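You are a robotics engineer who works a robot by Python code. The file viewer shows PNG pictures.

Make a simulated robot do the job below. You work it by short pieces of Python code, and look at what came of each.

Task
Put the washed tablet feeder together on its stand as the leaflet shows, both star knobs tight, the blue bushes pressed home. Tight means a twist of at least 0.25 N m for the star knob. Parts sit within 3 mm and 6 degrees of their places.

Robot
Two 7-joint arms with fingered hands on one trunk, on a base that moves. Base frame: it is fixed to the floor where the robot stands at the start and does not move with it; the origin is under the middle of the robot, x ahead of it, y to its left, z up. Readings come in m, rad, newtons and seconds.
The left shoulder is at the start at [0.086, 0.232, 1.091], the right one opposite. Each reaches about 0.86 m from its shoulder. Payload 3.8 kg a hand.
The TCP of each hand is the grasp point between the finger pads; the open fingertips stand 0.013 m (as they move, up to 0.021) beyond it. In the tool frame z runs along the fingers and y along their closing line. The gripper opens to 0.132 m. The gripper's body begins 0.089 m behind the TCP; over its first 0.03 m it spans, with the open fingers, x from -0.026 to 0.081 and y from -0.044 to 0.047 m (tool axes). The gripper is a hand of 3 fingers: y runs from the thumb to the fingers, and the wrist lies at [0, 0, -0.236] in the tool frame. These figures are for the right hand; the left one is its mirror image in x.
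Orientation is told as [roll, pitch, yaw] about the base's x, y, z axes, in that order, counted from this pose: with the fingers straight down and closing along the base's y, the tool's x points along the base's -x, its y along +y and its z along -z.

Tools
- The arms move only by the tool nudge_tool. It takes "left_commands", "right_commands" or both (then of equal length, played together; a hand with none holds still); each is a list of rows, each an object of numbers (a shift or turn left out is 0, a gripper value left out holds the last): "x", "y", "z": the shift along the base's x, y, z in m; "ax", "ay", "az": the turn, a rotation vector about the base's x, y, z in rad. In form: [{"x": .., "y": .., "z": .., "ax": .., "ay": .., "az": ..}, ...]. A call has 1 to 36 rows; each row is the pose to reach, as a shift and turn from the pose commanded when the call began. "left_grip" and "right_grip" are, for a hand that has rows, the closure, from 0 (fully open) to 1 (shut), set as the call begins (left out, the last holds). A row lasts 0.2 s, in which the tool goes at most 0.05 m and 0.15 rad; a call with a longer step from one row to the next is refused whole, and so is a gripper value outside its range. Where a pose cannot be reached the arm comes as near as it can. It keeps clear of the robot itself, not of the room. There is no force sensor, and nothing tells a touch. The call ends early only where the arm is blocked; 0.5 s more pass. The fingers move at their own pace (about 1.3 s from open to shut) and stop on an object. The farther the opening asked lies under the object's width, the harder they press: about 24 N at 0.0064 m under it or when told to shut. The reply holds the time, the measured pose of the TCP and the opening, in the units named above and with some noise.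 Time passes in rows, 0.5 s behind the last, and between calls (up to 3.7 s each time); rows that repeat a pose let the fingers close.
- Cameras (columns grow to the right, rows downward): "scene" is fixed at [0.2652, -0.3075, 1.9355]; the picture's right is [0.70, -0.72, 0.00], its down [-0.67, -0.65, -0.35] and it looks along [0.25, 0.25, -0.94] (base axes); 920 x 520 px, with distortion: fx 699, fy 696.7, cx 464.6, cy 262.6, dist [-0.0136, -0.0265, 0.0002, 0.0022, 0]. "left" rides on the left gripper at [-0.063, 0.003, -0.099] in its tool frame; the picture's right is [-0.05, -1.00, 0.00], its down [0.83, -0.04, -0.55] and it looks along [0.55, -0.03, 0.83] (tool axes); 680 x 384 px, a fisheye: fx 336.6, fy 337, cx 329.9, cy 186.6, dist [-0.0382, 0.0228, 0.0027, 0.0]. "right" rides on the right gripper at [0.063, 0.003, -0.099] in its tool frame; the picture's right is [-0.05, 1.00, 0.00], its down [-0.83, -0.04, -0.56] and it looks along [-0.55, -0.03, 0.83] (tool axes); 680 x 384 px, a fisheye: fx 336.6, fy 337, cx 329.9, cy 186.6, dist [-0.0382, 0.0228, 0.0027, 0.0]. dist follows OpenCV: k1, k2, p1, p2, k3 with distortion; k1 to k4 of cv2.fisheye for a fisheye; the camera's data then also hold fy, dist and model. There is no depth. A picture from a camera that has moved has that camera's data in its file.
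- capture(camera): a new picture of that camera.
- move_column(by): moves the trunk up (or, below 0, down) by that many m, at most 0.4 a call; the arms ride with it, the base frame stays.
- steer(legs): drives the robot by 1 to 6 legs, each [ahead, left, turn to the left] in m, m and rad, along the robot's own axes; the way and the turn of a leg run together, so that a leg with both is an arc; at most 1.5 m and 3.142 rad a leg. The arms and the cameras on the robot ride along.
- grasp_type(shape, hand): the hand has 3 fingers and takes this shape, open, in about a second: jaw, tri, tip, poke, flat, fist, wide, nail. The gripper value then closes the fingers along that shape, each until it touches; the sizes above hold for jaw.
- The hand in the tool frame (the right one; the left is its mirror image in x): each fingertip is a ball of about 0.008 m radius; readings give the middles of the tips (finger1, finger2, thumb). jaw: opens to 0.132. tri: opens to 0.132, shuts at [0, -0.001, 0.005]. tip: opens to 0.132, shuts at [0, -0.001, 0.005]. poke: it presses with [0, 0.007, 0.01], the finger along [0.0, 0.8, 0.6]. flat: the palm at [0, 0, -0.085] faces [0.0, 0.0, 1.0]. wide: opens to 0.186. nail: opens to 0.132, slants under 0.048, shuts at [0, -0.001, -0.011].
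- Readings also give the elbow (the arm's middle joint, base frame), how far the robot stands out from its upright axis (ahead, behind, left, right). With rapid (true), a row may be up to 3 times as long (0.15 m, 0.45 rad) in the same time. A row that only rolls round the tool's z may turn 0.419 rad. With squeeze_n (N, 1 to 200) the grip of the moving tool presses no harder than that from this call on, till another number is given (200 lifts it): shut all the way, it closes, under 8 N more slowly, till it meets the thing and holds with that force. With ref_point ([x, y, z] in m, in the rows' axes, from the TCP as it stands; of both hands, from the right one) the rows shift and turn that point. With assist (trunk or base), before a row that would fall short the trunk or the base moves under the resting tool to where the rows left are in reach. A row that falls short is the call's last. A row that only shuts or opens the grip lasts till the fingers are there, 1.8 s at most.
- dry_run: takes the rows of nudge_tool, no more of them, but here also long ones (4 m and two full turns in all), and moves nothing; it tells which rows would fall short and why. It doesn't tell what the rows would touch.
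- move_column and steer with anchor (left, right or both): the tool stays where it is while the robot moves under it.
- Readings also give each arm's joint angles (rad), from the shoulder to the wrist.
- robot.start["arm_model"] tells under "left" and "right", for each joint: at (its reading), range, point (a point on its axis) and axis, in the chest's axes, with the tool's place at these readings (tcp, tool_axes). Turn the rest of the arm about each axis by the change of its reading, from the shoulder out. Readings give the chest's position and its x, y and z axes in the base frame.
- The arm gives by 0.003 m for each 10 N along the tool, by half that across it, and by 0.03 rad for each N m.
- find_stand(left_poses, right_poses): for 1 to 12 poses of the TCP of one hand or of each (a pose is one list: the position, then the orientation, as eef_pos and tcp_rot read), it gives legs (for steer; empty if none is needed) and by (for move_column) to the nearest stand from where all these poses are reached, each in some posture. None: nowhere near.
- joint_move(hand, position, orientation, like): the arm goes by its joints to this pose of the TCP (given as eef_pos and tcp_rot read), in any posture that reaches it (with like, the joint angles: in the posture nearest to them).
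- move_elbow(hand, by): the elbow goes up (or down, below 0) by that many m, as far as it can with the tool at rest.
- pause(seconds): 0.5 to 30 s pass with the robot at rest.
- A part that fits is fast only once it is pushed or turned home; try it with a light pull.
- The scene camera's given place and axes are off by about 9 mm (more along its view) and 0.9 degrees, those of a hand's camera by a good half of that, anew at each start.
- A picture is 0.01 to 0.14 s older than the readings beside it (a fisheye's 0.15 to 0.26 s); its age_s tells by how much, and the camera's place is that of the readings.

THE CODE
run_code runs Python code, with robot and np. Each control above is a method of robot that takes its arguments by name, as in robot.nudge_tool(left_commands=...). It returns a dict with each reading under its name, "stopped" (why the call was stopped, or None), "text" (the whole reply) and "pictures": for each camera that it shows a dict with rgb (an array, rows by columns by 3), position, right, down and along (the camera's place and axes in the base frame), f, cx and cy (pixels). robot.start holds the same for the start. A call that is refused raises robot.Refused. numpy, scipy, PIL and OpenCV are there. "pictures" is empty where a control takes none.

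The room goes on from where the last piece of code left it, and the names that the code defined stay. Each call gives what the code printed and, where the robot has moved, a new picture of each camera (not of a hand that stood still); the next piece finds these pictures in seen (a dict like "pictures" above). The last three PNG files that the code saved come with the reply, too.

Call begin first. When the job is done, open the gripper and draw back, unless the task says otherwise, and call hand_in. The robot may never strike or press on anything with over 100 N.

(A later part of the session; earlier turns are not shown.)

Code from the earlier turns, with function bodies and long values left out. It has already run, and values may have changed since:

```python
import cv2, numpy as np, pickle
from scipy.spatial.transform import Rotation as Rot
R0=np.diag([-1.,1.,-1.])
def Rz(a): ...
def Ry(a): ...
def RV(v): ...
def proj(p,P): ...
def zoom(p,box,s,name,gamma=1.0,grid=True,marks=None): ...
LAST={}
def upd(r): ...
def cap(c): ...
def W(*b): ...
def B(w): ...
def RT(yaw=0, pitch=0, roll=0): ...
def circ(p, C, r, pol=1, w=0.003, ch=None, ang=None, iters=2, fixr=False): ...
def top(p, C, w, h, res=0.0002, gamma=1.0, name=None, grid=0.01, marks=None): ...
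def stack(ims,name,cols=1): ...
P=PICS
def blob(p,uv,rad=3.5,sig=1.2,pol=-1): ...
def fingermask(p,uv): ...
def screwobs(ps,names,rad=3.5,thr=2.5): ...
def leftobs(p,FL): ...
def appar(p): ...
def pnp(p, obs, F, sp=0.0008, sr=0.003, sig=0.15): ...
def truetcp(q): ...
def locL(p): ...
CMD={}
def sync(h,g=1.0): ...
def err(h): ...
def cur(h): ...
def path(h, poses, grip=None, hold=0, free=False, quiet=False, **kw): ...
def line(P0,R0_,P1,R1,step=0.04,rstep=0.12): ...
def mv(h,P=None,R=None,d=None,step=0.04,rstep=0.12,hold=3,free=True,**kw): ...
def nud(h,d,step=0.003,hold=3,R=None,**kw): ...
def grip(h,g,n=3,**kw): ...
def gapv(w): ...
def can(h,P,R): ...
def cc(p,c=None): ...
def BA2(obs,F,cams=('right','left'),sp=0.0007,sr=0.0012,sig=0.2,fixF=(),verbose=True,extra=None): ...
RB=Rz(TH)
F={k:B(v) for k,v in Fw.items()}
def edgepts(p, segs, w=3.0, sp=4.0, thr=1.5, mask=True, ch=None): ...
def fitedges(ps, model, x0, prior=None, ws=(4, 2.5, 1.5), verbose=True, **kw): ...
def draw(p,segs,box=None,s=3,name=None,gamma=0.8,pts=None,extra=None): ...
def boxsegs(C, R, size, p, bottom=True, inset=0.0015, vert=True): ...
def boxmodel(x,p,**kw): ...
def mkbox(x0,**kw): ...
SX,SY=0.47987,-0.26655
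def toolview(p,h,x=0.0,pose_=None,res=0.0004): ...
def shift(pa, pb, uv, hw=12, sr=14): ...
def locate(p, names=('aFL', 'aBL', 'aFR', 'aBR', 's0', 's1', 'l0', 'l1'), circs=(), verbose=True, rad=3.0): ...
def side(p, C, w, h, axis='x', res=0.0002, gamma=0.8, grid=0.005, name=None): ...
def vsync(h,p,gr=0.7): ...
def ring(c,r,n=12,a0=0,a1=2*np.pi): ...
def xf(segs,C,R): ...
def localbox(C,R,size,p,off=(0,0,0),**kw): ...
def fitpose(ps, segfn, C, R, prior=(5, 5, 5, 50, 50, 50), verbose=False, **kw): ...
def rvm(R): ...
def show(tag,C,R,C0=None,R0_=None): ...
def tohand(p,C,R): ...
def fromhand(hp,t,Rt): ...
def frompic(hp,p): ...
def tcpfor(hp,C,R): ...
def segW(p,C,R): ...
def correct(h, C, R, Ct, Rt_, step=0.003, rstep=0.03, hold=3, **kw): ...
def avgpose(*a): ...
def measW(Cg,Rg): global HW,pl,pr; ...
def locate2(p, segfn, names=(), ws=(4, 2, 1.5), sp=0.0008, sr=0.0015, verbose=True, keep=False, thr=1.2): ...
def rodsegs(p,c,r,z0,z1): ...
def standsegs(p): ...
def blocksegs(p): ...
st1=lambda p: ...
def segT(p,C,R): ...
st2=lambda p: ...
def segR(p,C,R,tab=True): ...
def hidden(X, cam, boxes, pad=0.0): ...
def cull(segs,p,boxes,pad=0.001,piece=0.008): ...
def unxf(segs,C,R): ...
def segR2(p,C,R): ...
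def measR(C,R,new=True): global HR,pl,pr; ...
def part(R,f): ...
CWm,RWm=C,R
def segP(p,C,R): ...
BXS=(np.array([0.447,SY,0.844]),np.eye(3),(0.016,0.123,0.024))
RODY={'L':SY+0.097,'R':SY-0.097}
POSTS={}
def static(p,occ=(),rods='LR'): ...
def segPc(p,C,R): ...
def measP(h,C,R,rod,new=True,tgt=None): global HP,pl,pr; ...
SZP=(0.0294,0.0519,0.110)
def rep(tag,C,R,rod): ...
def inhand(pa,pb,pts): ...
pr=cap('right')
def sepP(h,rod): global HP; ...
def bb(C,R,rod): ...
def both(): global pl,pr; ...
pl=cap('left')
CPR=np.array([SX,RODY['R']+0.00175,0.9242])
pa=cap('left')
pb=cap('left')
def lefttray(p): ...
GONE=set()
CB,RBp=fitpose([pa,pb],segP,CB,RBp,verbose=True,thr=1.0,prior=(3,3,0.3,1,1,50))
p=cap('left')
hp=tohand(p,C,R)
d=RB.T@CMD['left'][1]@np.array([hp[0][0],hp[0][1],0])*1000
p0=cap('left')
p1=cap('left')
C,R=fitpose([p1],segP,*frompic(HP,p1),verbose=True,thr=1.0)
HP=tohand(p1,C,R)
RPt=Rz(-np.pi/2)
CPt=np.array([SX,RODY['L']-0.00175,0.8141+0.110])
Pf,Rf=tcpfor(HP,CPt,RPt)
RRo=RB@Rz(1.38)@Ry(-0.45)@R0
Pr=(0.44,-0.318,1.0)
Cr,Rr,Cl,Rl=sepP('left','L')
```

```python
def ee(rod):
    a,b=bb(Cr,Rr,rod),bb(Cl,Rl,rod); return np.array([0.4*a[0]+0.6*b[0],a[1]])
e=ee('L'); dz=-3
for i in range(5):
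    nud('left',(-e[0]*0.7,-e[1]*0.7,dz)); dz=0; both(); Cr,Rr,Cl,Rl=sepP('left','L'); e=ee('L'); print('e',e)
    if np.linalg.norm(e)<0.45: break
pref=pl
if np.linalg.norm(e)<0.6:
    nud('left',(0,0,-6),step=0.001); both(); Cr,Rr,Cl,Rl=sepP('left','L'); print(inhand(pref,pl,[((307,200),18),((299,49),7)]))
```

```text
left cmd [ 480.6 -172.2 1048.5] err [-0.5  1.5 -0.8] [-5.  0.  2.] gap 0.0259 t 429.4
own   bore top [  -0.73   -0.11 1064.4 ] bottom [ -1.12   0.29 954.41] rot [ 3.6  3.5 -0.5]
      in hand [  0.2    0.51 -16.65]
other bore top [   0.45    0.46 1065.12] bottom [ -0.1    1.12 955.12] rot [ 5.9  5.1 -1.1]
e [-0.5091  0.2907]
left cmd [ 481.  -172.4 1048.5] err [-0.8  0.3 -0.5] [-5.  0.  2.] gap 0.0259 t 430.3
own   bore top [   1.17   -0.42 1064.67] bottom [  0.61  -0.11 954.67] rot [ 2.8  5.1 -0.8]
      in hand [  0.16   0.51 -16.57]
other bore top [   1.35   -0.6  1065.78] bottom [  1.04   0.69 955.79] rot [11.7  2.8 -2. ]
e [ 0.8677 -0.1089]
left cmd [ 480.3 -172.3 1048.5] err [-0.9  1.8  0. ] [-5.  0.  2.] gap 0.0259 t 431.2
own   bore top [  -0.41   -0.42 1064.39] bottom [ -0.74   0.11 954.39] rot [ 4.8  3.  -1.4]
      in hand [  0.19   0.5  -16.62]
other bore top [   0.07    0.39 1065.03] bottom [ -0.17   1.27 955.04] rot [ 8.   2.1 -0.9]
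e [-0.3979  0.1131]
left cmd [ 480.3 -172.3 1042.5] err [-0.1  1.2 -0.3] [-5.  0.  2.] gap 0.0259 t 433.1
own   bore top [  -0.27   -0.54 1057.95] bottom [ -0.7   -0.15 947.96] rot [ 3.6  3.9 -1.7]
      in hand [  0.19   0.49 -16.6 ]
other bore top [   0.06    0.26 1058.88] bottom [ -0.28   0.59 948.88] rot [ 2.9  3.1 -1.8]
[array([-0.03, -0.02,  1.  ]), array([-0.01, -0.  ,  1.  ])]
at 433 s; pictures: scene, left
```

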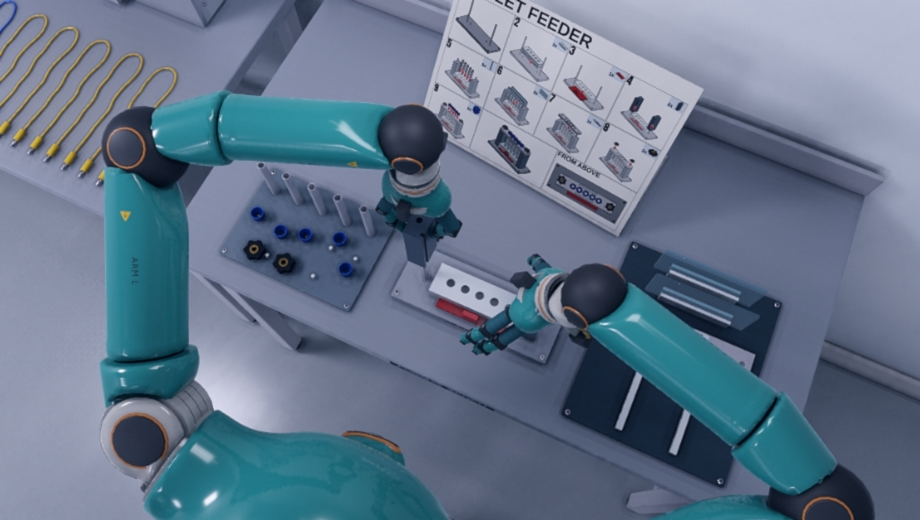

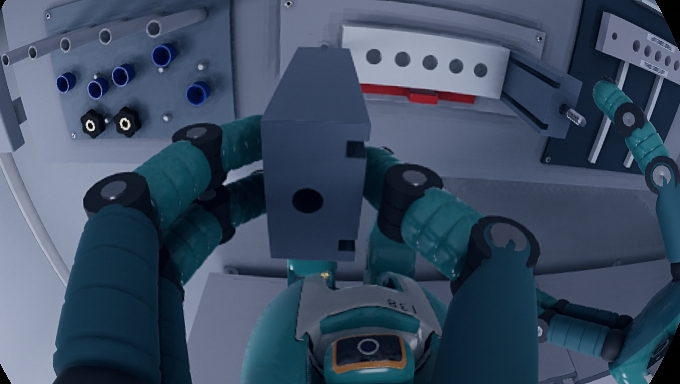

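```python
for dz,stp in [(-10,0.002),(-40,0.004),(-48,0.004)]:
    z0=bb(Cr,Rr,'L')[2]
    nud('left',(0.1,0.15,dz),step=stp); both(); Cr,Rr,Cl,Rl=sepP('left','L')
    if abs(bb(Cr,Rr,'L')[2]-z0-dz)>2.5: print('blocked?'); break
else:
    Ct=np.array([SX-0.0003,RODY['L']-0.00175+0.0005,Cr[2]-0.002])
    correct('left',Cr,Rr,Ct,RPt); both(); Cr,Rr,Cl,Rl=sepP('left','L')
```

```text
left cmd [ 480.4 -172.2 1032.5] err [-0.5  0.2 -0.7] [-5.  0.  2.] gap 0.0259 t 435.1
own   bore top [   0.25   -0.4  1048.96] bottom [ -0.08   0.06 938.96] rot [ 4.3  3.  -1. ]
      in hand [  0.16   0.47 -16.66]
other bore top [   0.73   -0.21 1049.85] bottom [  0.33   0.69 939.85] rot [ 8.2  3.6 -1.7]
left cmd [ 480.5 -172.   992.5] err [-0.4  1.  -1.3] [-5.  2.  2.] gap 0.0259 t 438.0
own   bore top [   0.84    0.07 1007.69] bottom [ -0.42   0.59 897.69] rot [ 4.7 11.5  1. ]
      in hand [  0.05   0.41 -16.79]
other bore top [   1.58    0.6  1008.31] bottom [ -0.03   1.1  898.33] rot [ 4.5 14.7 -3.3]
left cmd [ 480.6 -171.9  944.5] err [-1.1  1.3  0.1] [-5.  0.  2.] gap 0.026 t 441.3
own   bore top [  0.19   0.12 960.81] bottom [ -0.05   0.68 850.81] rot [5.  2.1 0.5]
      in hand [  0.26   0.32 -16.83]
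other bore top [  0.81   0.52 961.55] bottom [  0.41   1.2  851.55] rot [ 6.2  3.7 -2.7]
left cmd [ 480.2 -171.6  942.5] err [ 0.6  1.9 -0.4] [0. 2. 2.] gap 0.026 t 442.2
own   bore top [  0.41   0.07 959.02] bottom [  0.03   0.73 849.02] rot [6.  3.4 0.5]
      in hand [  0.2    0.29 -16.82]
other bore top [  0.8    0.63 959.26] bottom [  0.44   1.34 849.26] rot [ 6.4  3.3 -1.3]
at 442 s; pictures: scene, left
```

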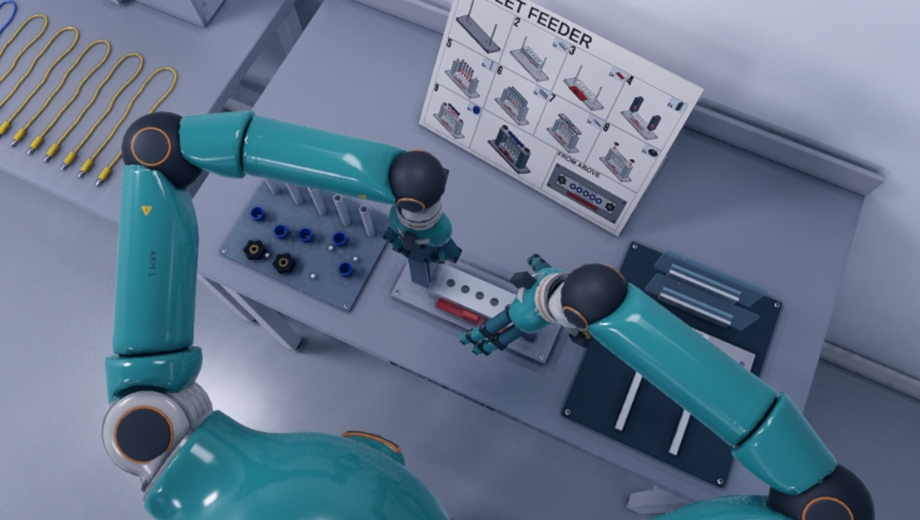

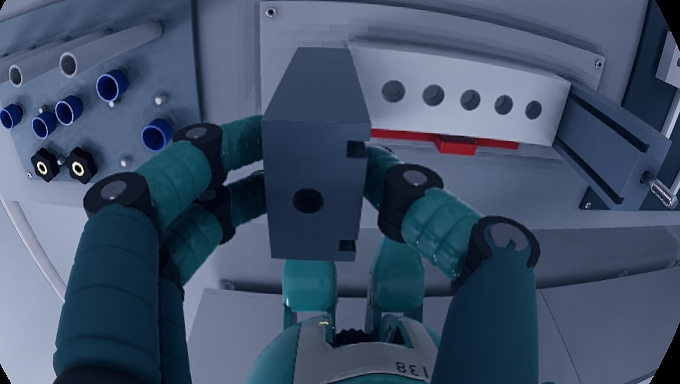

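```python
nud('left',(0,0,-8),step=0.001); both(); Cr,Rr,Cl,Rl=sepP('left','L')
if bb(Cr,Rr,'L')[2]<842.5:
    nud('left',(0,-0.2,-24),step=0.003); both(); Cr,Rr,Cl,Rl=sepP('left','L')
    nud('left',(0,0,-(bb(Cr,Rr,'L')[2]-814.2)-1.2),step=0.001); both(); Cr,Rr,Cl,Rl=sepP('left','L')
```

```text
left cmd [ 480.2 -171.6  934.5] err [-0.9  1.3 -1.3] [0. 2. 2.] gap 0.026 t 444.5
own   bore top [  0.17   0.02 950.5 ] bottom [ -0.13   0.68 840.5 ] rot [6.1 2.7 0.3]
      in hand [  0.2    0.3  -16.82]
other bore top [  0.83   0.65 950.71] bottom [  0.51   1.79 840.72] rot [10.4  2.9 -1.9]
left cmd [ 480.2 -171.8  910.5] err [-0.   2.5 -0.3] [0. 2. 2.] gap 0.026 t 447.0
own   bore top [  0.26   0.15 926.81] bottom [ -0.11   0.69 816.81] rot [4.9 3.4 1.3]
      in hand [  0.15   0.28 -16.62]
other bore top [  0.79   0.48 927.05] bottom [  0.18   1.27 817.06] rot [7.2 5.6 1.6]
left cmd [ 480.2 -171.8  906.7] err [ 0.1  2.5 -0.3] [0. 2. 2.] gap 0.0263 t 448.6
own   bore top [ -0.02   0.08 924.04] bottom [  0.38   0.68 814.04] rot [ 5.4 -3.7  1.1]
      in hand [  0.39   0.29 -16.85]
other bore top [  0.7    0.38 924.19] bottom [  0.75   1.16 814.19] rot [ 7.1 -0.5  0.4]
at 449 s; pictures: scene, left
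```

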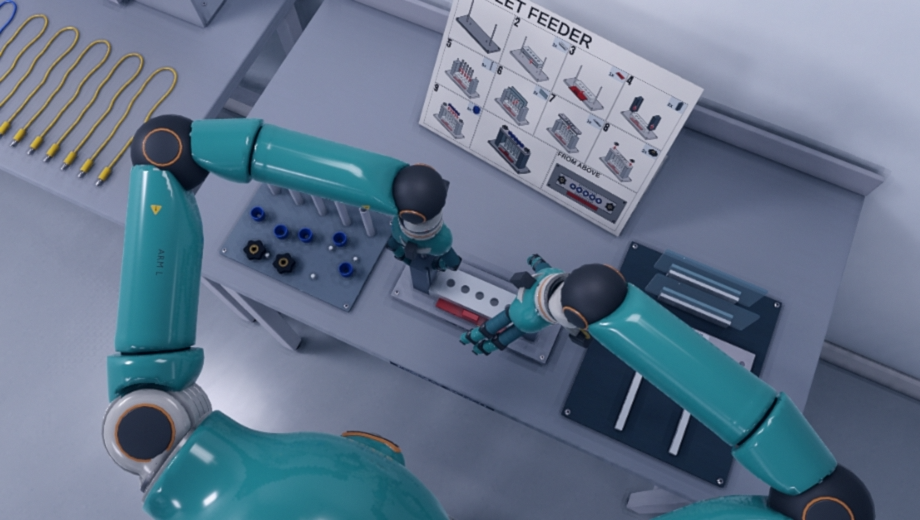

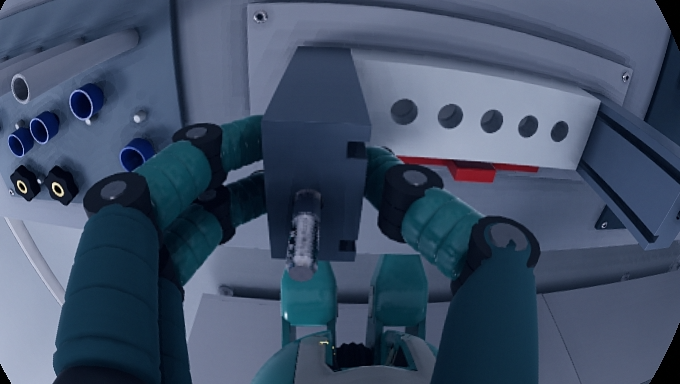

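```python
nud('left',(0,0,0.8)); grip('left',gapv(0.034),n=3); grip('left',gapv(0.06),n=3)
mv('left',(None,None,0.99),step=0.012); pa=cap('left'); pr=cap('right')
mv('left',(None,None,1.04),step=0.03)
mv('right',(0.42,-0.45,1.04),RT(1.0)); mv('right',(0.42,-0.55,1.05))
mv('left',(0.48,-0.22,1.02),RT(1.57)); pb=cap('left')
mv('left',(0.48,-0.30,1.0)); pc_=cap('left')
CPL=np.array([SX,RODY['L']-0.00175,0.9242])
for q in (pa,pr,pb,pc_): locate2(q,lambda p:static(p,[(CPL,RPt,SZP)]),names=('aFL','aBL','aFR','aBR','l0','l1','s0'))
C,R=fitpose([pa,pr,pb],segPc,CPL,RPt,verbose=True,thr=1.0,prior=(2,2,2,1,1,50)); rep('post L',C,R,'L')
PL_=(np.r_[C[:2],0.9242],Rz(Rot.from_matrix(R).as_rotvec()[2])); PR_=POSTS.pop('R')
C,R=fitpose([pa,pb,pc_],segPc,*PR_,verbose=True,thr=1.0,prior=(2,2,2,1,1,50)); rep('post R',C,R,'R')
POSTS['L']=PL_; POSTS['R']=(np.r_[C[:2],0.9242],Rz(Rot.from_matrix(R).as_rotvec()[2]))
C,R=fitpose([pa,pr,pb,pc_],lambda p,C,R: unxf(cull(xf(segW(p,C,R),C,R),p,[BXS]+[(a,b,SZP) for a,b in POSTS.values()]),C,R),CWm,RWm,verbose=True,prior=(5,5,5,1,1,50)); show('block',C,R,(SX,SY,0.8442))
stack([top(q,CWm,0.15,0.04,0.00012) for q in (pb,pc_,P[134])],'a.png')
stack([side(P[i],(F['u2'][0],F['u2'][1],0.855),0.13,0.12,res=0.0002) for i in (28,136)]+[side(P[129],(F['u0'][0],F['u0'][1],0.855),0.13,0.12,res=0.0002),side(P[135],(F['u0'][0],F['u0'][1],0.855),0.13,0.12,res=0.0002)],'b.png',cols=2)
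```

```text
left cmd [ 480.2 -171.8  907.5] err [-0.   2.5 -1. ] [0. 2. 2.] gap 0.0263 t 449.5
left cmd [ 480.2 -171.8  907.5] err [-0.1  2.4 -1.1] [0. 2. 2.] gap 0.0353 t 451.0
left cmd [ 480.2 -171.8  907.5] err [-0.1  2.4 -1. ] [0. 2. 2.] gap 0.06 t 452.2
left cmd [ 480.2 -171.7  990. ] err [-0.1  0.4  0. ] [0. 2. 2.] gap 0.06 t 454.3
left cmd [ 479.8 -171.6 1040. ] err [-1.7  0.7 -0.2] [0. 2. 2.] gap 0.06 t 455.4
right cmd [ 419.9 -450.1 1039.6] err [-0.7 -0.3 -2. ] [ 1.  2. -2.] gap 0.1314 t 457.1
right cmd [ 420.2 -549.9 1049.9] err [ 0.8  0.4 -0.3] [1. 1. 1.] gap 0.1314 t 458.5
left cmd [ 480.2 -219.6 1019.8] err [ 1.   1.8 -0.9] [ 0.  6. -2.] gap 0.06 t 462.0
left cmd [ 480.1 -299.9  999.9] err [ 0.4  0.4 -0.5] [ 0.  5. -1.] gap 0.06 t 463.4
loc 252 n 304 5 [-0.2  1.1  0.4  0.2 -1.3  0.3] med px 0.24
loc 253 n 159 1 [ 0.5 -0.1  0.7 -1.2 -0.8  0.2] med px 0.09
loc 254 n 232 2 [-0.3  0.4  0.2 -0.2 -0.1  0.5] med px 0.22
loc 255 n 188 2 [-0.1 -0.1 -0.8 -0.6  0.7  0.9] med px 0.29
fit [ 0.46  0.68  0.22 -0.35 -1.49 -0.93] sd [0.05 0.04 0.07 1.07 1.03 2.32] n 214 med px 0.22
post L bore top [  0.46   0.68 924.42] bottom [  0.62   0.64 814.42] rot [-0.3 -1.5 -0.9]
fit [-0.01 -0.14  0.07  0.15 -2.84 -3.52] sd [0.05 0.14 0.14 0.99 1.2  2.53] n 245 med px 0.2
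post R bore top [ -0.72  -0.08 924.26] bottom [ -0.41  -0.07 814.27] rot [ 0.2 -2.8 -7.8]
fit [ 0.04  0.14 -0.14  0.04 21.29 -1.14] sd [0.03 0.05 0.07 0.88 2.42 0.61] n 398 med px 0.21
block [0.48 0.44 0.5 ] rot [-1.2 20.1 -1.2]
at 463 s; pictures: scene, right, left, a.png, b.png
```

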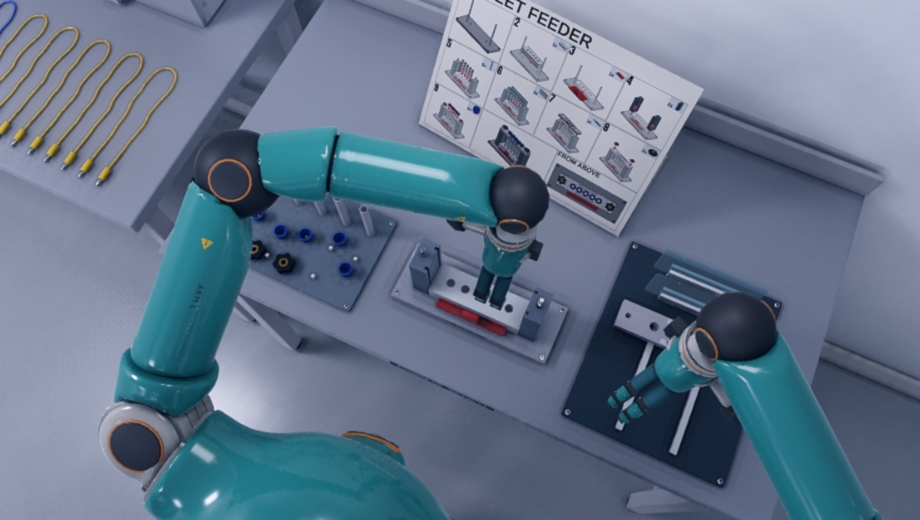

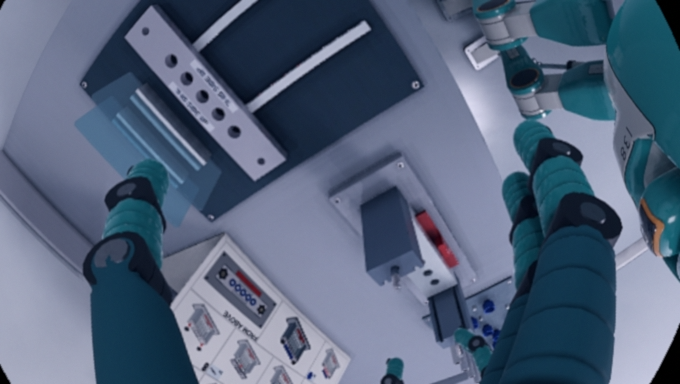

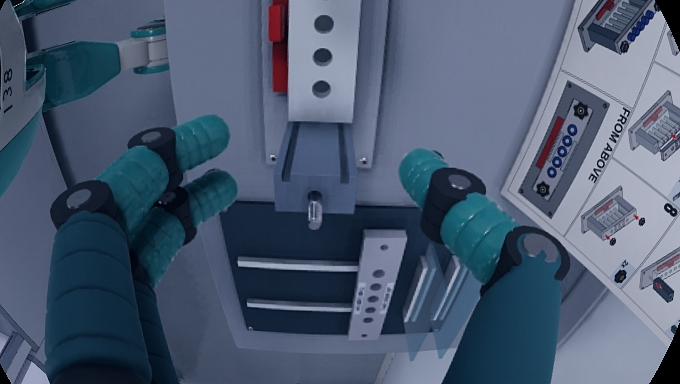

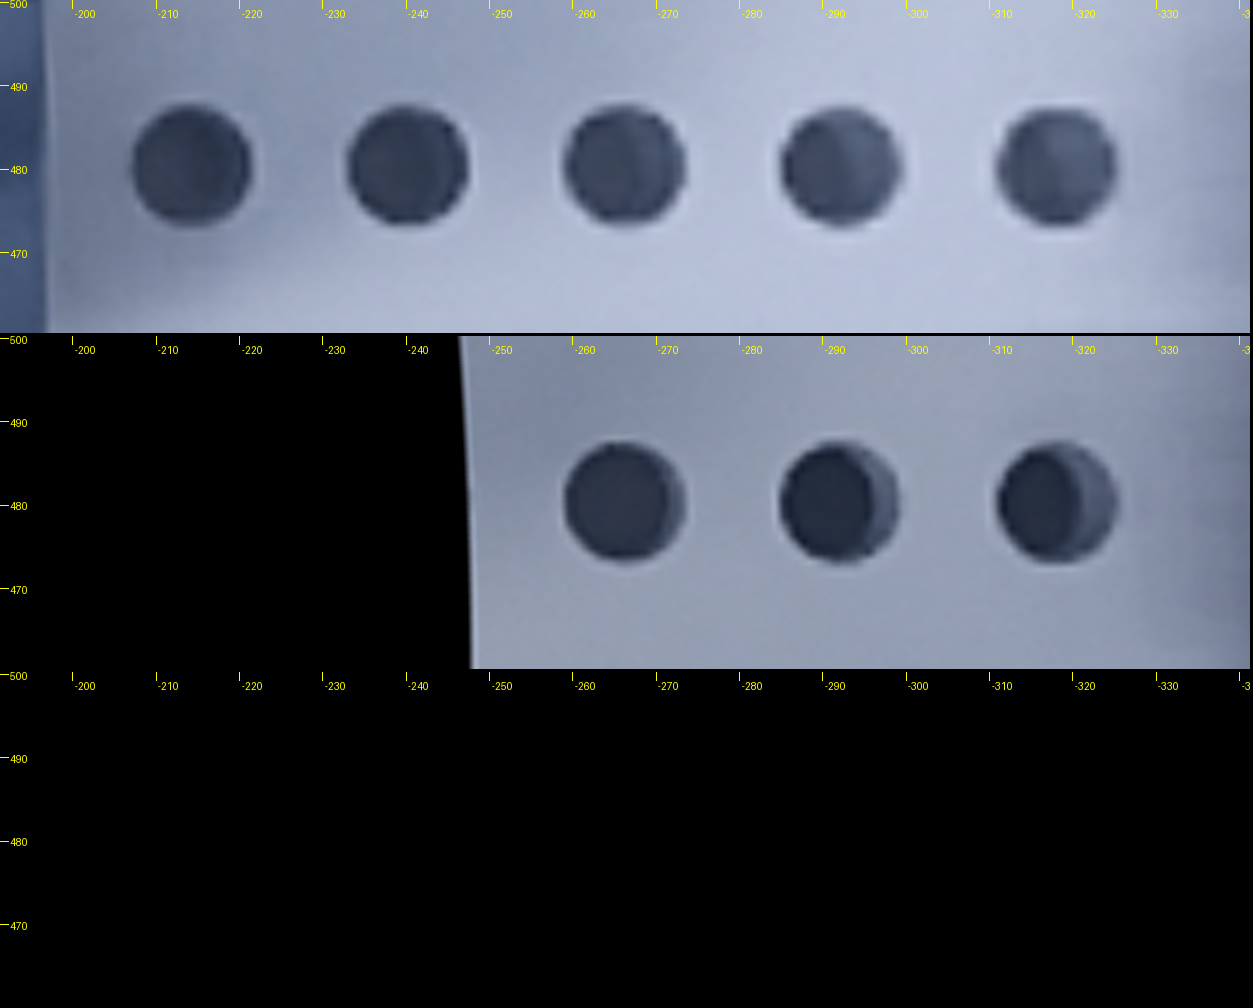

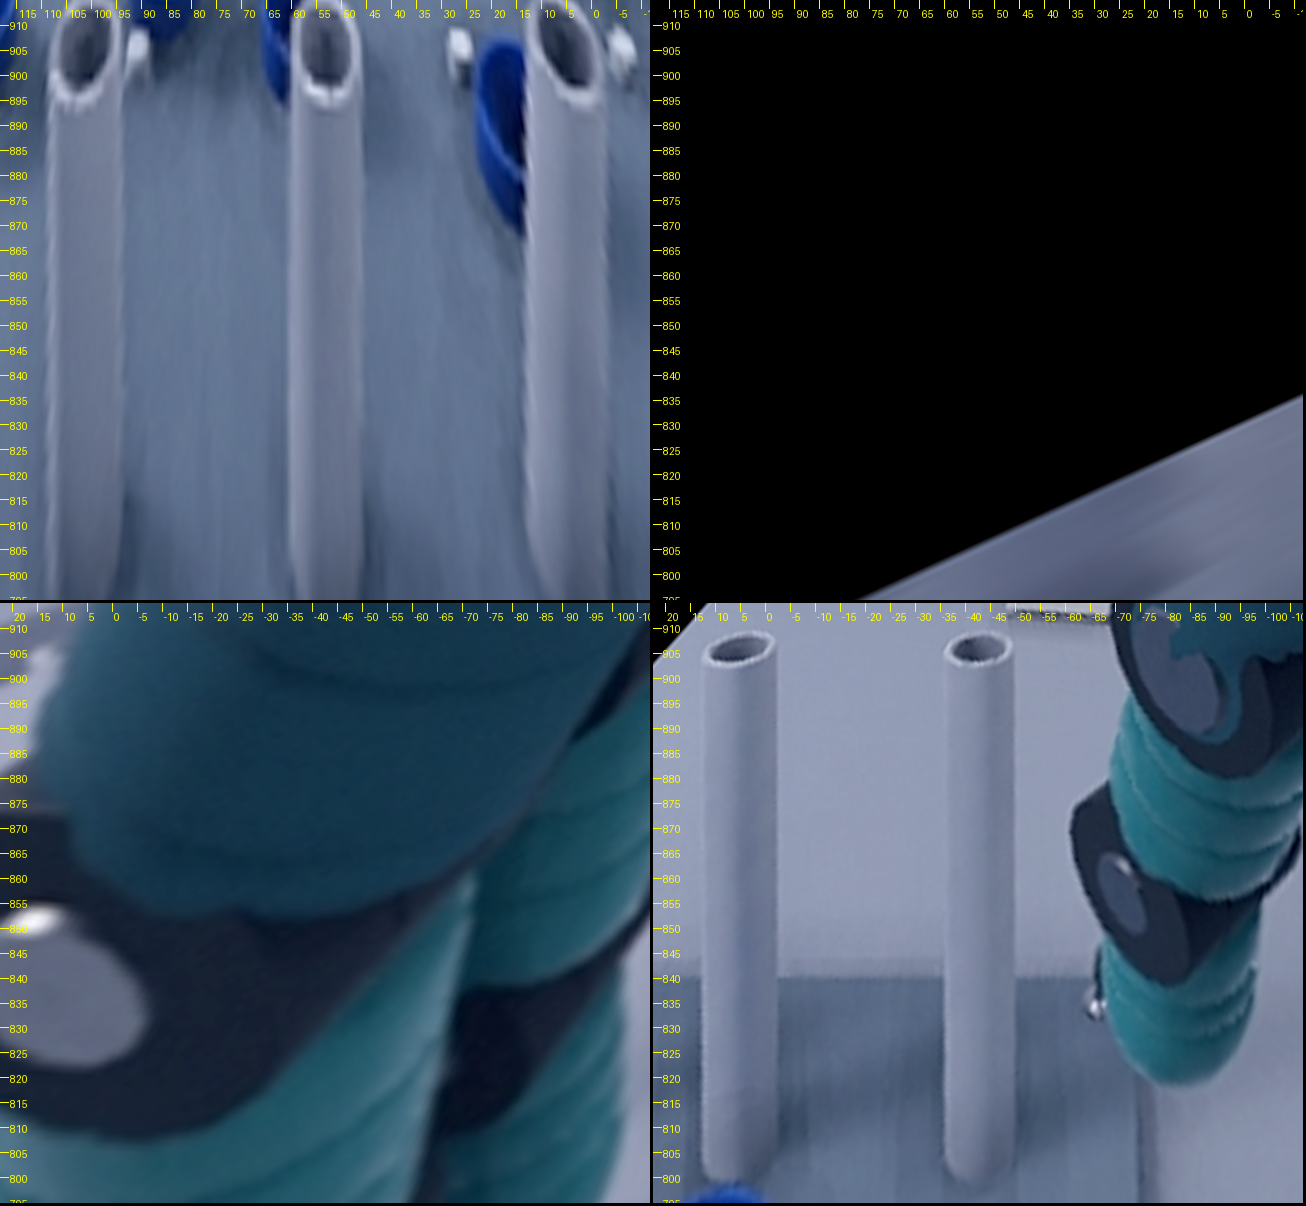

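```python
CWm=np.array([SX+0.00046,SY+0.00037,0.8445]); RWm=Rz(-0.0006); BXW=(CWm,RWm,(0.0522,0.160,0.030))
lib20=r'''
RU=0.0067; RUI=0.0047; LU=0.100
def cylsil(cam,r,z0,z1):
    v=cam[:2]; d=np.linalg.norm(v); v=v/d; n=np.array([-v[1],v[0]]); a=r/d; out=[]
    for s in(1,-1):
        e=r*(a*v+s*np.sqrt(1-a*a)*n); out.append((np.r_[e,z0],np.r_[e,z1]))
    return out
def segU(p,C,R,ru=None,lu=None,bottom=True):
    ru=ru or RU; lu=lu or LU
    cam=R.T@(B(cc(p)['position'])-C); a=np.arctan2(cam[1],cam[0])
    s=cylsil(cam,ru,-0.002,-lu+0.002)
    if cam[2]>0.02: s+=ring((0,0,0),RUI,10)+ring((0,0,0),ru,6,a+1.6,a+2*np.pi-1.6)
    if bottom: s+=ring((0,0,-lu),ru,5,a-1.3,a+1.3)
    return s
'''
open('lib20.py','w').write(lib20); exec(lib20)
ps=[P[i] for i in (28,29,30,32,34,35,36,37,135,149)]
for n in ['u0','u1']:
    m=lambda x,p: xf(segU(p,np.array(x[:3])/1000,np.eye(3),x[3]/1000,x[4]/1000),np.array(x[:3])/1000,np.eye(3))
    x=fitedges(ps,m,list(F[n]*1000)+[6.7,100],ws=(2,1.5),thr=1.0)
print([round(circ(P[255],CWm+[0,-0.026*k,0],0.0072)[1]*1000,2) for k in (0,1,2)])
mv('left',(0.48,-0.20,1.05)); mv('left',(0.515,-0.042,1.03),RT(np.pi/2),grip=gapv(0.034))
RRo=RT(0,-0.35); Pr=(0.365,-0.285,0.90)
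mv('right',(0.38,-0.36,1.02),RT(0,-0.1))
if can('right',Pr,RRo): mv('right',(0.365,-0.285,0.97),RRo); mv('right',Pr,step=0.025)
mv('left',(F['u0'][0]+0.004,F['u0'][1],0.935),step=0.025)
both()
```

```text
fit [516.94 -42.65 905.66   6.98  98.52] sd [0.04 0.03 0.08 0.02 0.19] n 463 med px 0.28
fit [516.94   5.27 905.71   7.    98.66] sd [0.04 0.03 0.08 0.02 0.18] n 484 med px 0.26
[np.float64(7.25), np.float64(7.25), np.float64(7.23)]
left cmd [ 480.2 -200.  1050.2] err [1.  0.1 1.1] [ 0.  4. -1.] gap 0.06 t 464.8
left cmd [ 515.2  -41.8 1029.7] err [ 0.9  1.1 -1.5] [-1. -3. -4.] gap 0.0341 t 466.5
right cmd [ 380.2 -360.2 1019.8] err [ 0.8 -0.9 -1. ] [-1. -3.  5.] gap 0.1314 t 469.1
right cmd [ 365.  -285.   970.3] err [ 0.2 -0.2  1.4] [ 1.  6. -1.] gap 0.1314 t 470.4
right cmd [ 365.1 -285.1  900.3] err [ 0.4 -0.4  1.3] [ 2.  7. -1.] gap 0.1314 t 471.7
left cmd [520.8 -42.6 934.8] err [ 0.1 -0.5 -0.9] [-1. -2. -3.] gap 0.0342 t 473.2
at 473 s; pictures: scene, right, left
```

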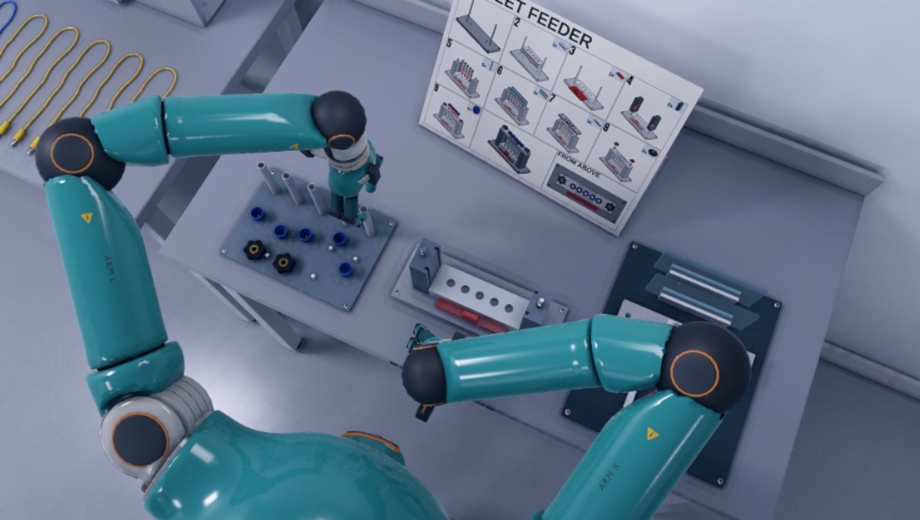

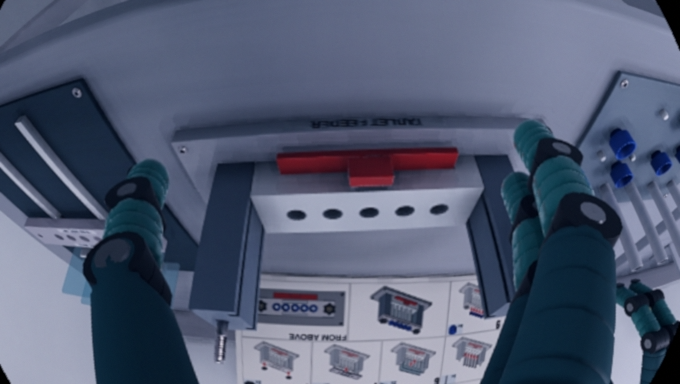

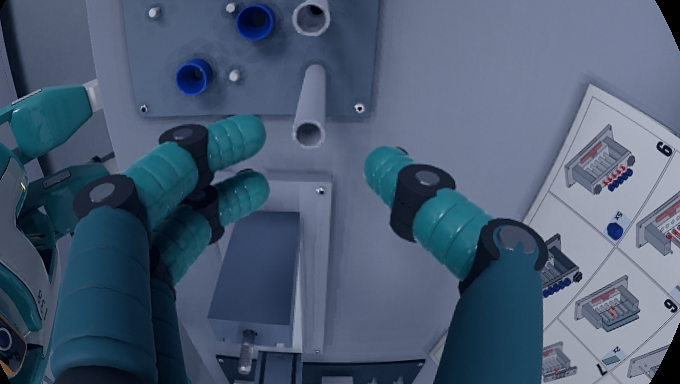

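```python
RU=0.00698; LU=0.0987; RUI=0.0049
def rep_u(tag,C,R,o):
    b=C+R@np.array([0,0,-0.1]); print(tag,'top',((C-o)*1000).round(2),'bottom',((b-o)*1000).round(2),'tilt',(R[:2,2]*1000).round(1))
def locL2(p,verbose=False):
    return locate(p,names=('l0','l1','l2','l3','aFL','aBL'),circs=[(n,.0047) for n in ['u0','u1','u2','u3','u4'] if n not in GONE],verbose=verbose)
YU=3.7
def pick_tube(n):
    global HU,p0,p1
    Fu=F[n].copy(); Fu[2]=0.9058; RY=RT(np.pi/2)
    p=cap('left'); locL2(p); vsync('left',p)
    mv('left',(Fu[0]+YU/1000,Fu[1],0.901),RY,step=0.008,free=False,quiet=True)
    for i in range(3):
        p=cap('left'); locL2(p)
        C,R=fitpose([p],segU,Fu,np.eye(3),thr=1.0,prior=(3,3,0.3,2,2,1)); hp=tohand(p,C,R); print('tube in hand',(hp[0]*1000).round(2))
        d=RB.T@CMD['left'][1]@np.array([hp[0][0]*1000,hp[0][1]*1000-YU,0])
        if np.linalg.norm(d)<0.6: break
        nud('left',d*0.8,quiet=True)
    GONE.add(n)
    grip('left',gapv(0.016),n=2,quiet=True); grip('left',1.0,n=6,squeeze_n=10); print(LAST['left_fingertips'])
    p0=cap('left'); locL2(p0)
    C,R=fitpose([p0],segU,C,R,thr=1.0,prior=(3,3,0.3,50,50,1),verbose=True); rep_u('gripped',C,R,Fu); HU=tohand(p0,C,R); print('   in hand',(HU[0]*1000).round(2))
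    nud('left',(0,0,30),step=0.004); p1=cap('left'); locL2(p1)
    C,R=fitpose([p1],segU,*frompic(HU,p1),thr=1.0,prior=(3,3,0.3,50,50,1),verbose=True); rep_u('lifted',C,R,Fu); HU=tohand(p1,C,R); print('   in hand',(HU[0]*1000).round(2))
    return C,R
C,R=pick_tube('u0')
stack([zoom(p0,(240,20,400,240),4,None,gamma=0.8),draw(p1,xf(segU(p1,C,R),C,R),box=(240,20,400,240),s=4,pts=fitedges.E[0])],'a.png',cols=2)
```

```text
vision TCP [520.9 -43.1 934.7] cmd off [ 0.  -0.5 -0.1] [-1.7 -3.9 -3.2]
tube in hand [ 0.45  4.13 -3.83]
tube in hand [ 0.12  4.12 -4.33]
left cmd [520.2 -42.9 901. ] err [0.9 0.9 0.4] [-1. -3. -4.] gap 0.0008 t 478.8
[[-0.0125, 0.0063, 0.005], [0.0127, 0.0075, 0.0053], [0.0007, -0.0096, 0.004]]
fit [-0.38 -0.59 -0.09  5.85 -7.17  0.  ] sd [0.06 0.2  0.3  2.29 1.32 1.  ] n 47 med px 0.27
gripped top [-0.47 -0.84 -0.2 ] bottom [   0.2    -0.32 -100.19] tilt [-6.8 -5.2]
   in hand [ 0.77  4.48 -4.65]
left cmd [520.2 -42.9 931. ] err [-0.   0.6  0. ] [-1. -3. -4.] gap 0.0004 t 481.1
fit [ -0.11   1.37   3.13 -18.31 -27.53  -0.01] sd [0.08 0.38 0.61 6.36 1.46 1.  ] n 41 med px 0.15
lifted top [-1.19  1.23 32.66] bottom [  2.32  -0.08 -67.27] tilt [-35.   13.1]
   in hand [-0.6   4.58 -7.78]
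at 481 s; pictures: scene, left, a.png
```

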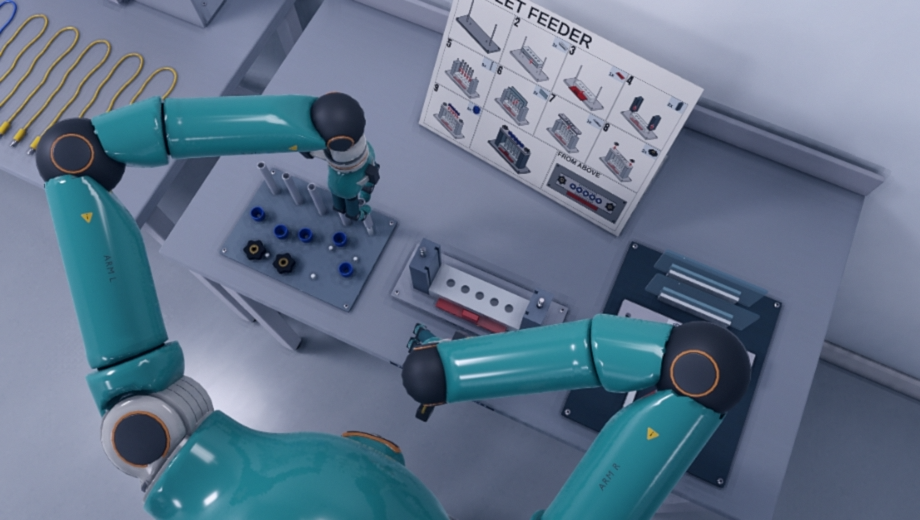

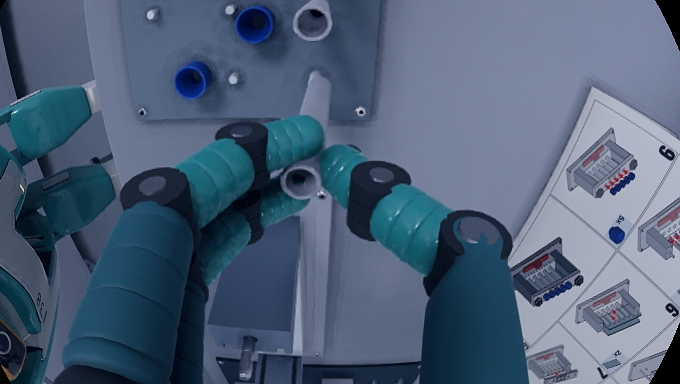

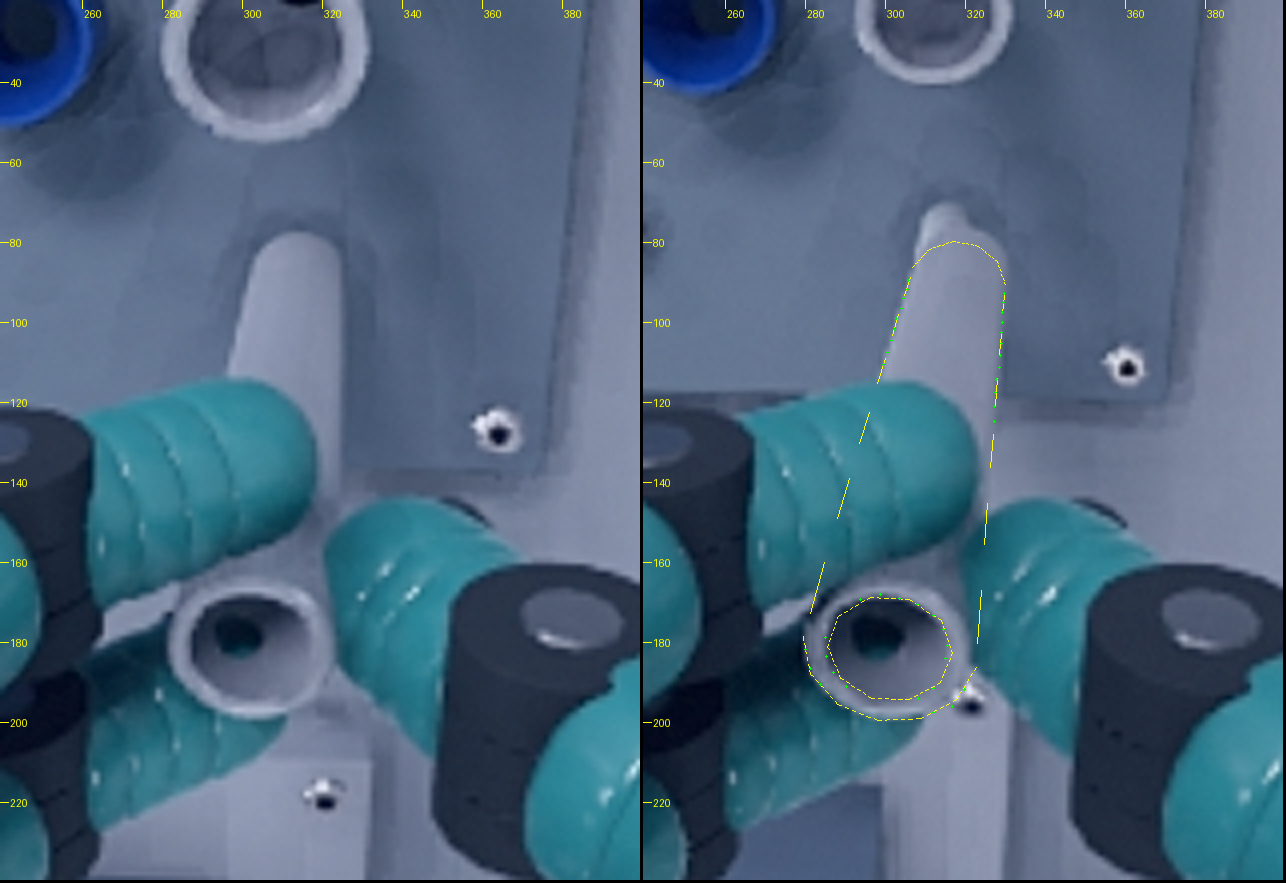

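```python
lib21=r'''
def fitedges(ps,model,x0,prior=None,ws=(4,2.5,1.5),verbose=True,**kw):
    x=np.array(x0,float); x00=x.copy(); L=1/(np.array(prior,float) if prior is not None else np.full(len(x),20.))
    for w in ws:
        E=[edgepts(p,model(x,p),w=w,**kw) for p in ps]
        pre=[(cc(p),np.array([e[0] for e in Ep],int),np.array([e[1] for e in Ep]),np.array([e[2] for e in Ep]),np.array([e[3] for e in Ep])) for p,Ep in zip(ps,E)]
        if sum(len(e) for e in E)==0: print('NO EDGES'); fitedges.E=E; return x
        def f(x):
            r=[]
            for p,(pc,k,t,uv,nr) in zip(ps,pre):
                if len(k)==0: continue
                sg=model(x,p); A=np.array([s[0] for s in sg])[k]; Bq=np.array([s[1] for s in sg])[k]
                r.append(((proj(pc,W(A+(Bq-A)*t[:,None]))-uv)*nr).sum(1)/0.4)
            return np.concatenate(r)
        J=None
        for it in range(14):
            r=f(x)
            if it%5==0: J=np.array([(f(x+np.eye(len(x))[i]*1e-3)-r)/1e-3 for i in range(len(x))]).T
            sc=(0.8 if w<3 else 2.0)*(3 if it<2 else 1)
            wt=1/(1+(r/sc)**2); H=J.T@(J*wt[:,None])+np.diag(L**2)
            x=x-np.linalg.solve(H,J.T@(r*wt)+L**2*(x-x00))
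    sd=np.sqrt(np.diag(np.linalg.inv(H)))
    if verbose: print('fit',x.round(2),'sd',sd.round(2),'n',len(r),'med px',(np.median(np.abs(f(x)))*0.4).round(2))
    fitedges.E=E; fitedges.sd=sd
    return x
'''
open('lib21.py','w').write(lib21); exec(lib21)
Fu=F['u0'].copy(); Fu[2]=0.9058
C,R=fitpose([p0],segU,Fu,np.eye(3),thr=1.0,prior=(3,3,0.1,50,50,1),verbose=True); rep_u('gripped',C,R,Fu); HU=tohand(p0,C,R); print(HU[0]*1000)
C,R=fitpose([p1],segU,*frompic(HU,p1),thr=1.0,prior=(3,3,0.1,50,50,1),verbose=True,ws=(6,3,1.5)); rep_u('lifted',C,R,Fu); HU=tohand(p1,C,R); print(HU[0]*1000)
E1=fitedges.E[0]
upd(robot.pause(seconds=2)); p2=cap('left'); print(shift(p1,p2,(301,182),hw=12,sr=5),shift(p1,p2,(322,88),hw=8,sr=5))
pr=cap('right')
stack([draw(p1,xf(segU(p1,C,R),C,R),box=(240,20,400,240),s=4,pts=E1),draw(pr,xf(segU(pr,C,R),C,R),s=4)],'a.png',cols=2)
```

```text
fit [-0.47 -0.72 -0.01  4.48 -6.76  0.  ] sd [0.06 0.1  0.1  2.02 1.2  1.  ] n 47 med px 0.3
gripped top [-0.47 -0.72 -0.01] bottom [   0.2    -0.27 -100.  ] tilt [-6.8 -4.5]
[ 0.6521  4.4818 -4.8397]
fit [ -0.3   -0.44   0.01  17.86 -34.15   0.01] sd [0.09 0.11 0.1  2.   1.4  1.  ] n 40 med px 0.25
lifted top [-1.37 -0.46 29.73] bottom [  2.79   1.78 -70.16] tilt [-41.6 -22.4]
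[ 1.0901  4.7798 -4.8498]
[0.01 0.13 1.  ] [ 0.04 -0.08  0.99]
at 483 s; pictures: scene, a.png
```

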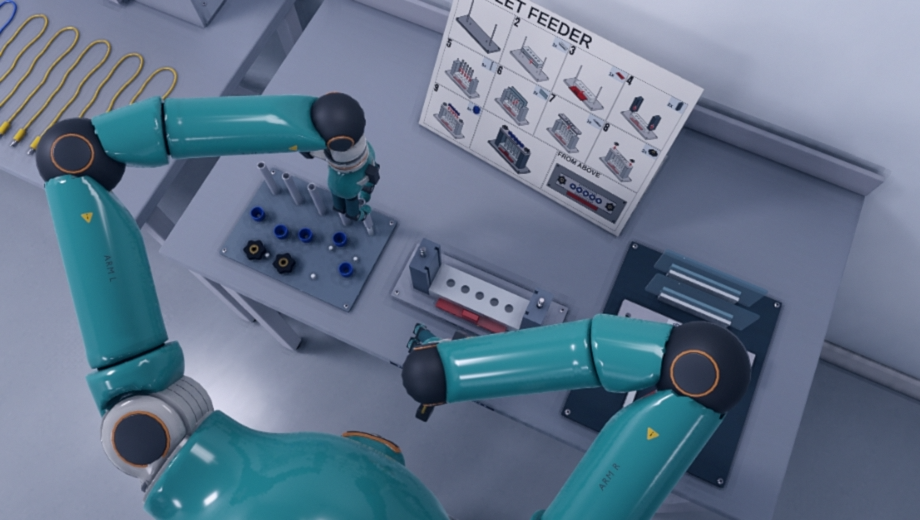

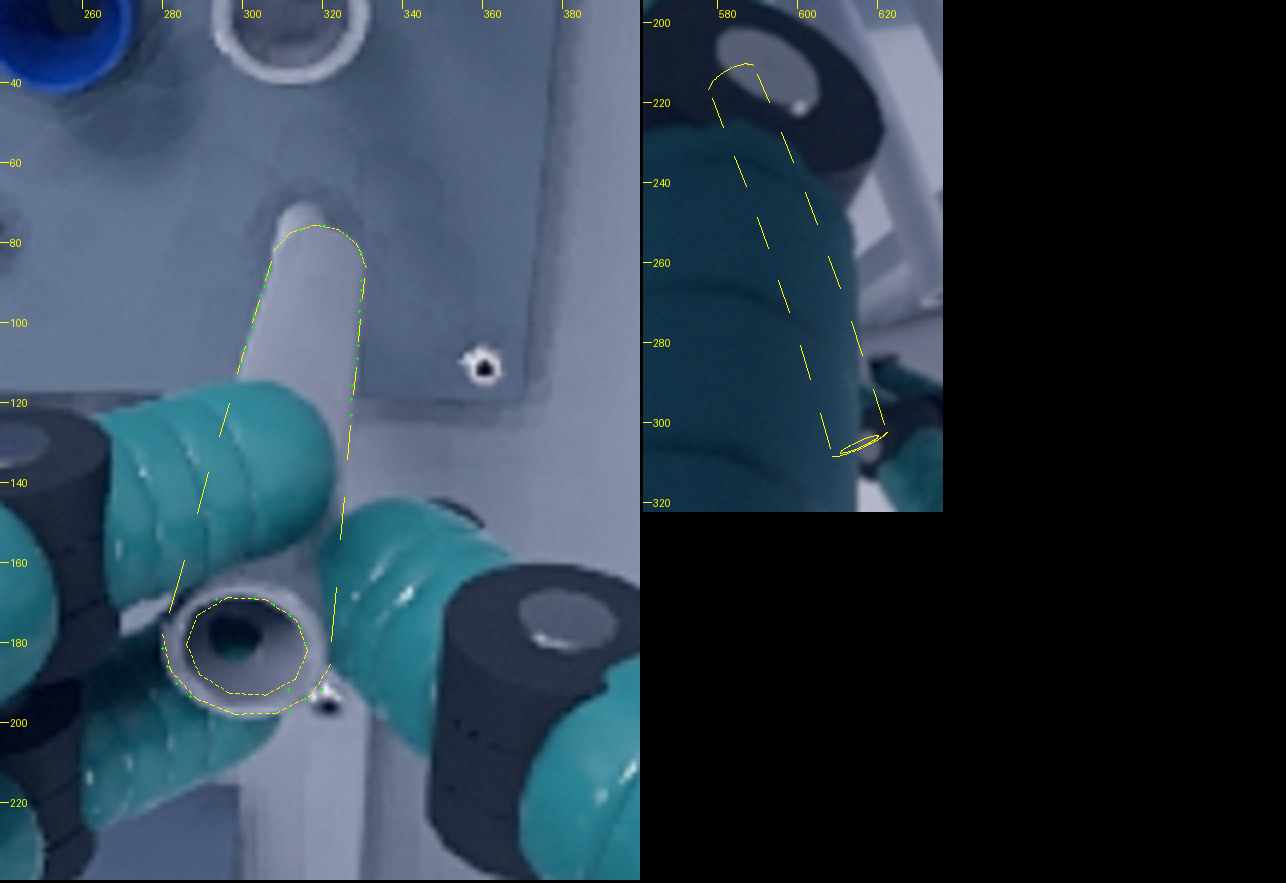

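```python
def upright(R):
    z=R[:,2]; ax=np.cross(z,[0,0,1.]); return RV(ax/max(np.linalg.norm(ax),1e-9)*np.arcsin(np.linalg.norm(ax)))@R
def measU0(o):
    global HU,pl
    pl=cap('left'); locL2(pl)
    C,R=fitpose([pl],segU,*frompic(HU,pl),thr=1.0,prior=(3,3,0.1,50,50,1),ws=(5,3,1.5)); rep_u('tube',C,R,o); HU=tohand(pl,C,R); return C,R
correct('left',C,R,Fu+[0,0,0.029],upright(R)); C,R=measU0(Fu)
b=C+R@np.array([0,0,-0.1])-Fu
if np.linalg.norm(b[:2])>0.0007: nud('left',(-b[0]*800,-b[1]*800,0)); C,R=measU0(Fu)
nud('left',(0,0,-15),step=0.002); C,R=measU0(Fu)
nud('left',(0,0,-(C[2]-Fu[2])*1000+0.3),step=0.002); C,R=measU0(Fu)
```

```text
left cmd [521.3 -42.5 930.1] err [-0.3  1.3 -0.3] [-1.  3. -2.] gap 0.0004 t 484.2
tube top [ 0.08 -0.78 28.92] bottom [ -0.32  -1.04 -71.08] tilt [4.  2.6]
left cmd [521.6 -41.7 930.1] err [ 1.3  0.5 -1.8] [-1.  3. -2.] gap 0.0004 t 485.1
tube top [ 0.55  0.02 29.14] bottom [  0.52  -0.47 -70.86] tilt [0.3 4.9]
left cmd [521.6 -41.7 915.1] err [0.6 0.1 0.7] [-3.  1. -3.] gap 0.0003 t 487.5
tube top [-0.19  0.4  14.75] bottom [  0.25  -1.08 -85.24] tilt [-4.4 14.8]
left cmd [521.6 -41.7 900.6] err [0.5 0.1 0.6] [-3.  1. -1.] gap 0.0003 t 489.8
tube top [-0.1   0.7  -0.05] bottom [   0.62   -0.07 -100.04] tilt [-7.2  7.8]
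at 490 s; pictures: scene, left
```

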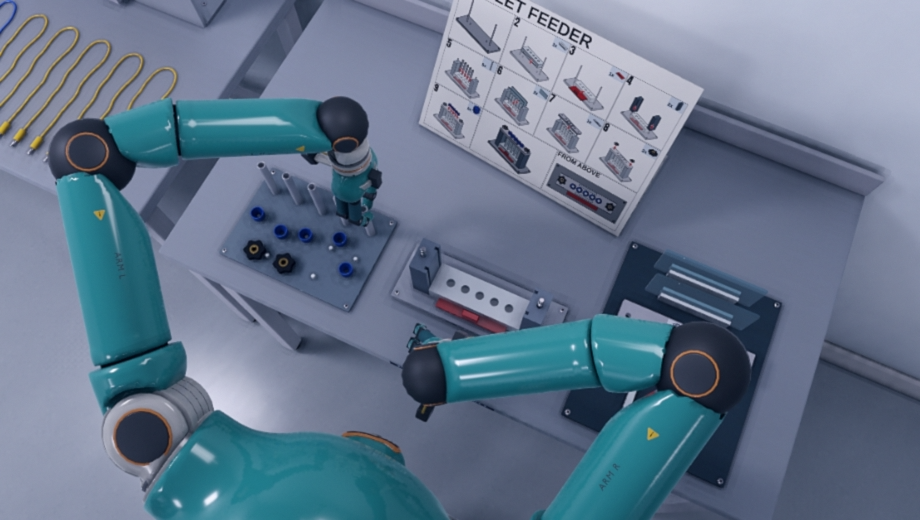

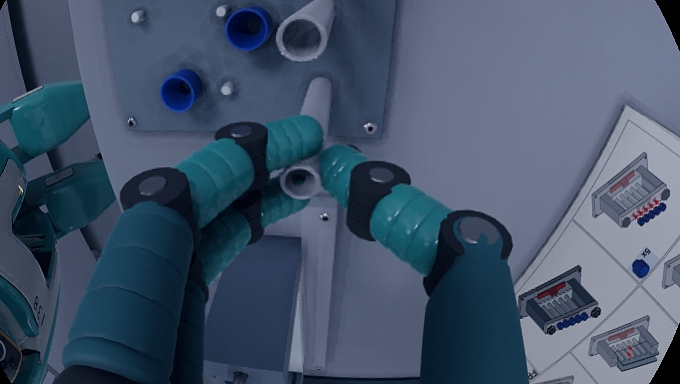

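```python
ims=[]
for g in [0.004,0.008,0.012,0.018]:
    grip('left',gapv(g),n=4,quiet=True); print(g,LAST['left_finger_gap'],LAST['left_fingertips']); C,R=measU0(Fu); ims.append(zoom(pl,(240,60,400,240),2,None,gamma=0.7))
stack(ims,'a.png',cols=4)
```

```text
0.004 0.0031 [[-0.0111, 0.0064, 0.0048], [0.0118, 0.011, 0.0059], [0.0001, -0.01, 0.004]]
tube top [ 0.67  0.   -0.11] bottom [   0.35   -0.22 -100.11] tilt [3.2 2.3]
0.008 0.007 [[-0.0123, 0.0059, 0.0038], [0.0117, 0.0114, 0.0047], [0.0004, -0.0102, 0.0033]]
tube top [ 0.13 -0.18 -0.22] bottom [   0.85   -0.33 -100.22] tilt [-7.1  1.5]
0.012 0.0103 [[-0.0118, 0.0092, 0.0042], [0.0117, 0.012, 0.0048], [-0.0007, -0.0121, 0.0031]]
tube top [ 0.68 -0.34 -0.07] bottom [   0.8    -0.26 -100.07] tilt [-1.2 -0.8]
0.018 0.0188 [[-0.0112, 0.0173, 0.0053], [0.0118, 0.0168, 0.0056], [0.0005, -0.0182, 0.004]]
tube top [ 0.96 -0.12 -0.05] bottom [   0.72   -0.31 -100.05] tilt [2.5 1.9]
at 495 s; pictures: scene, left, a.png
```

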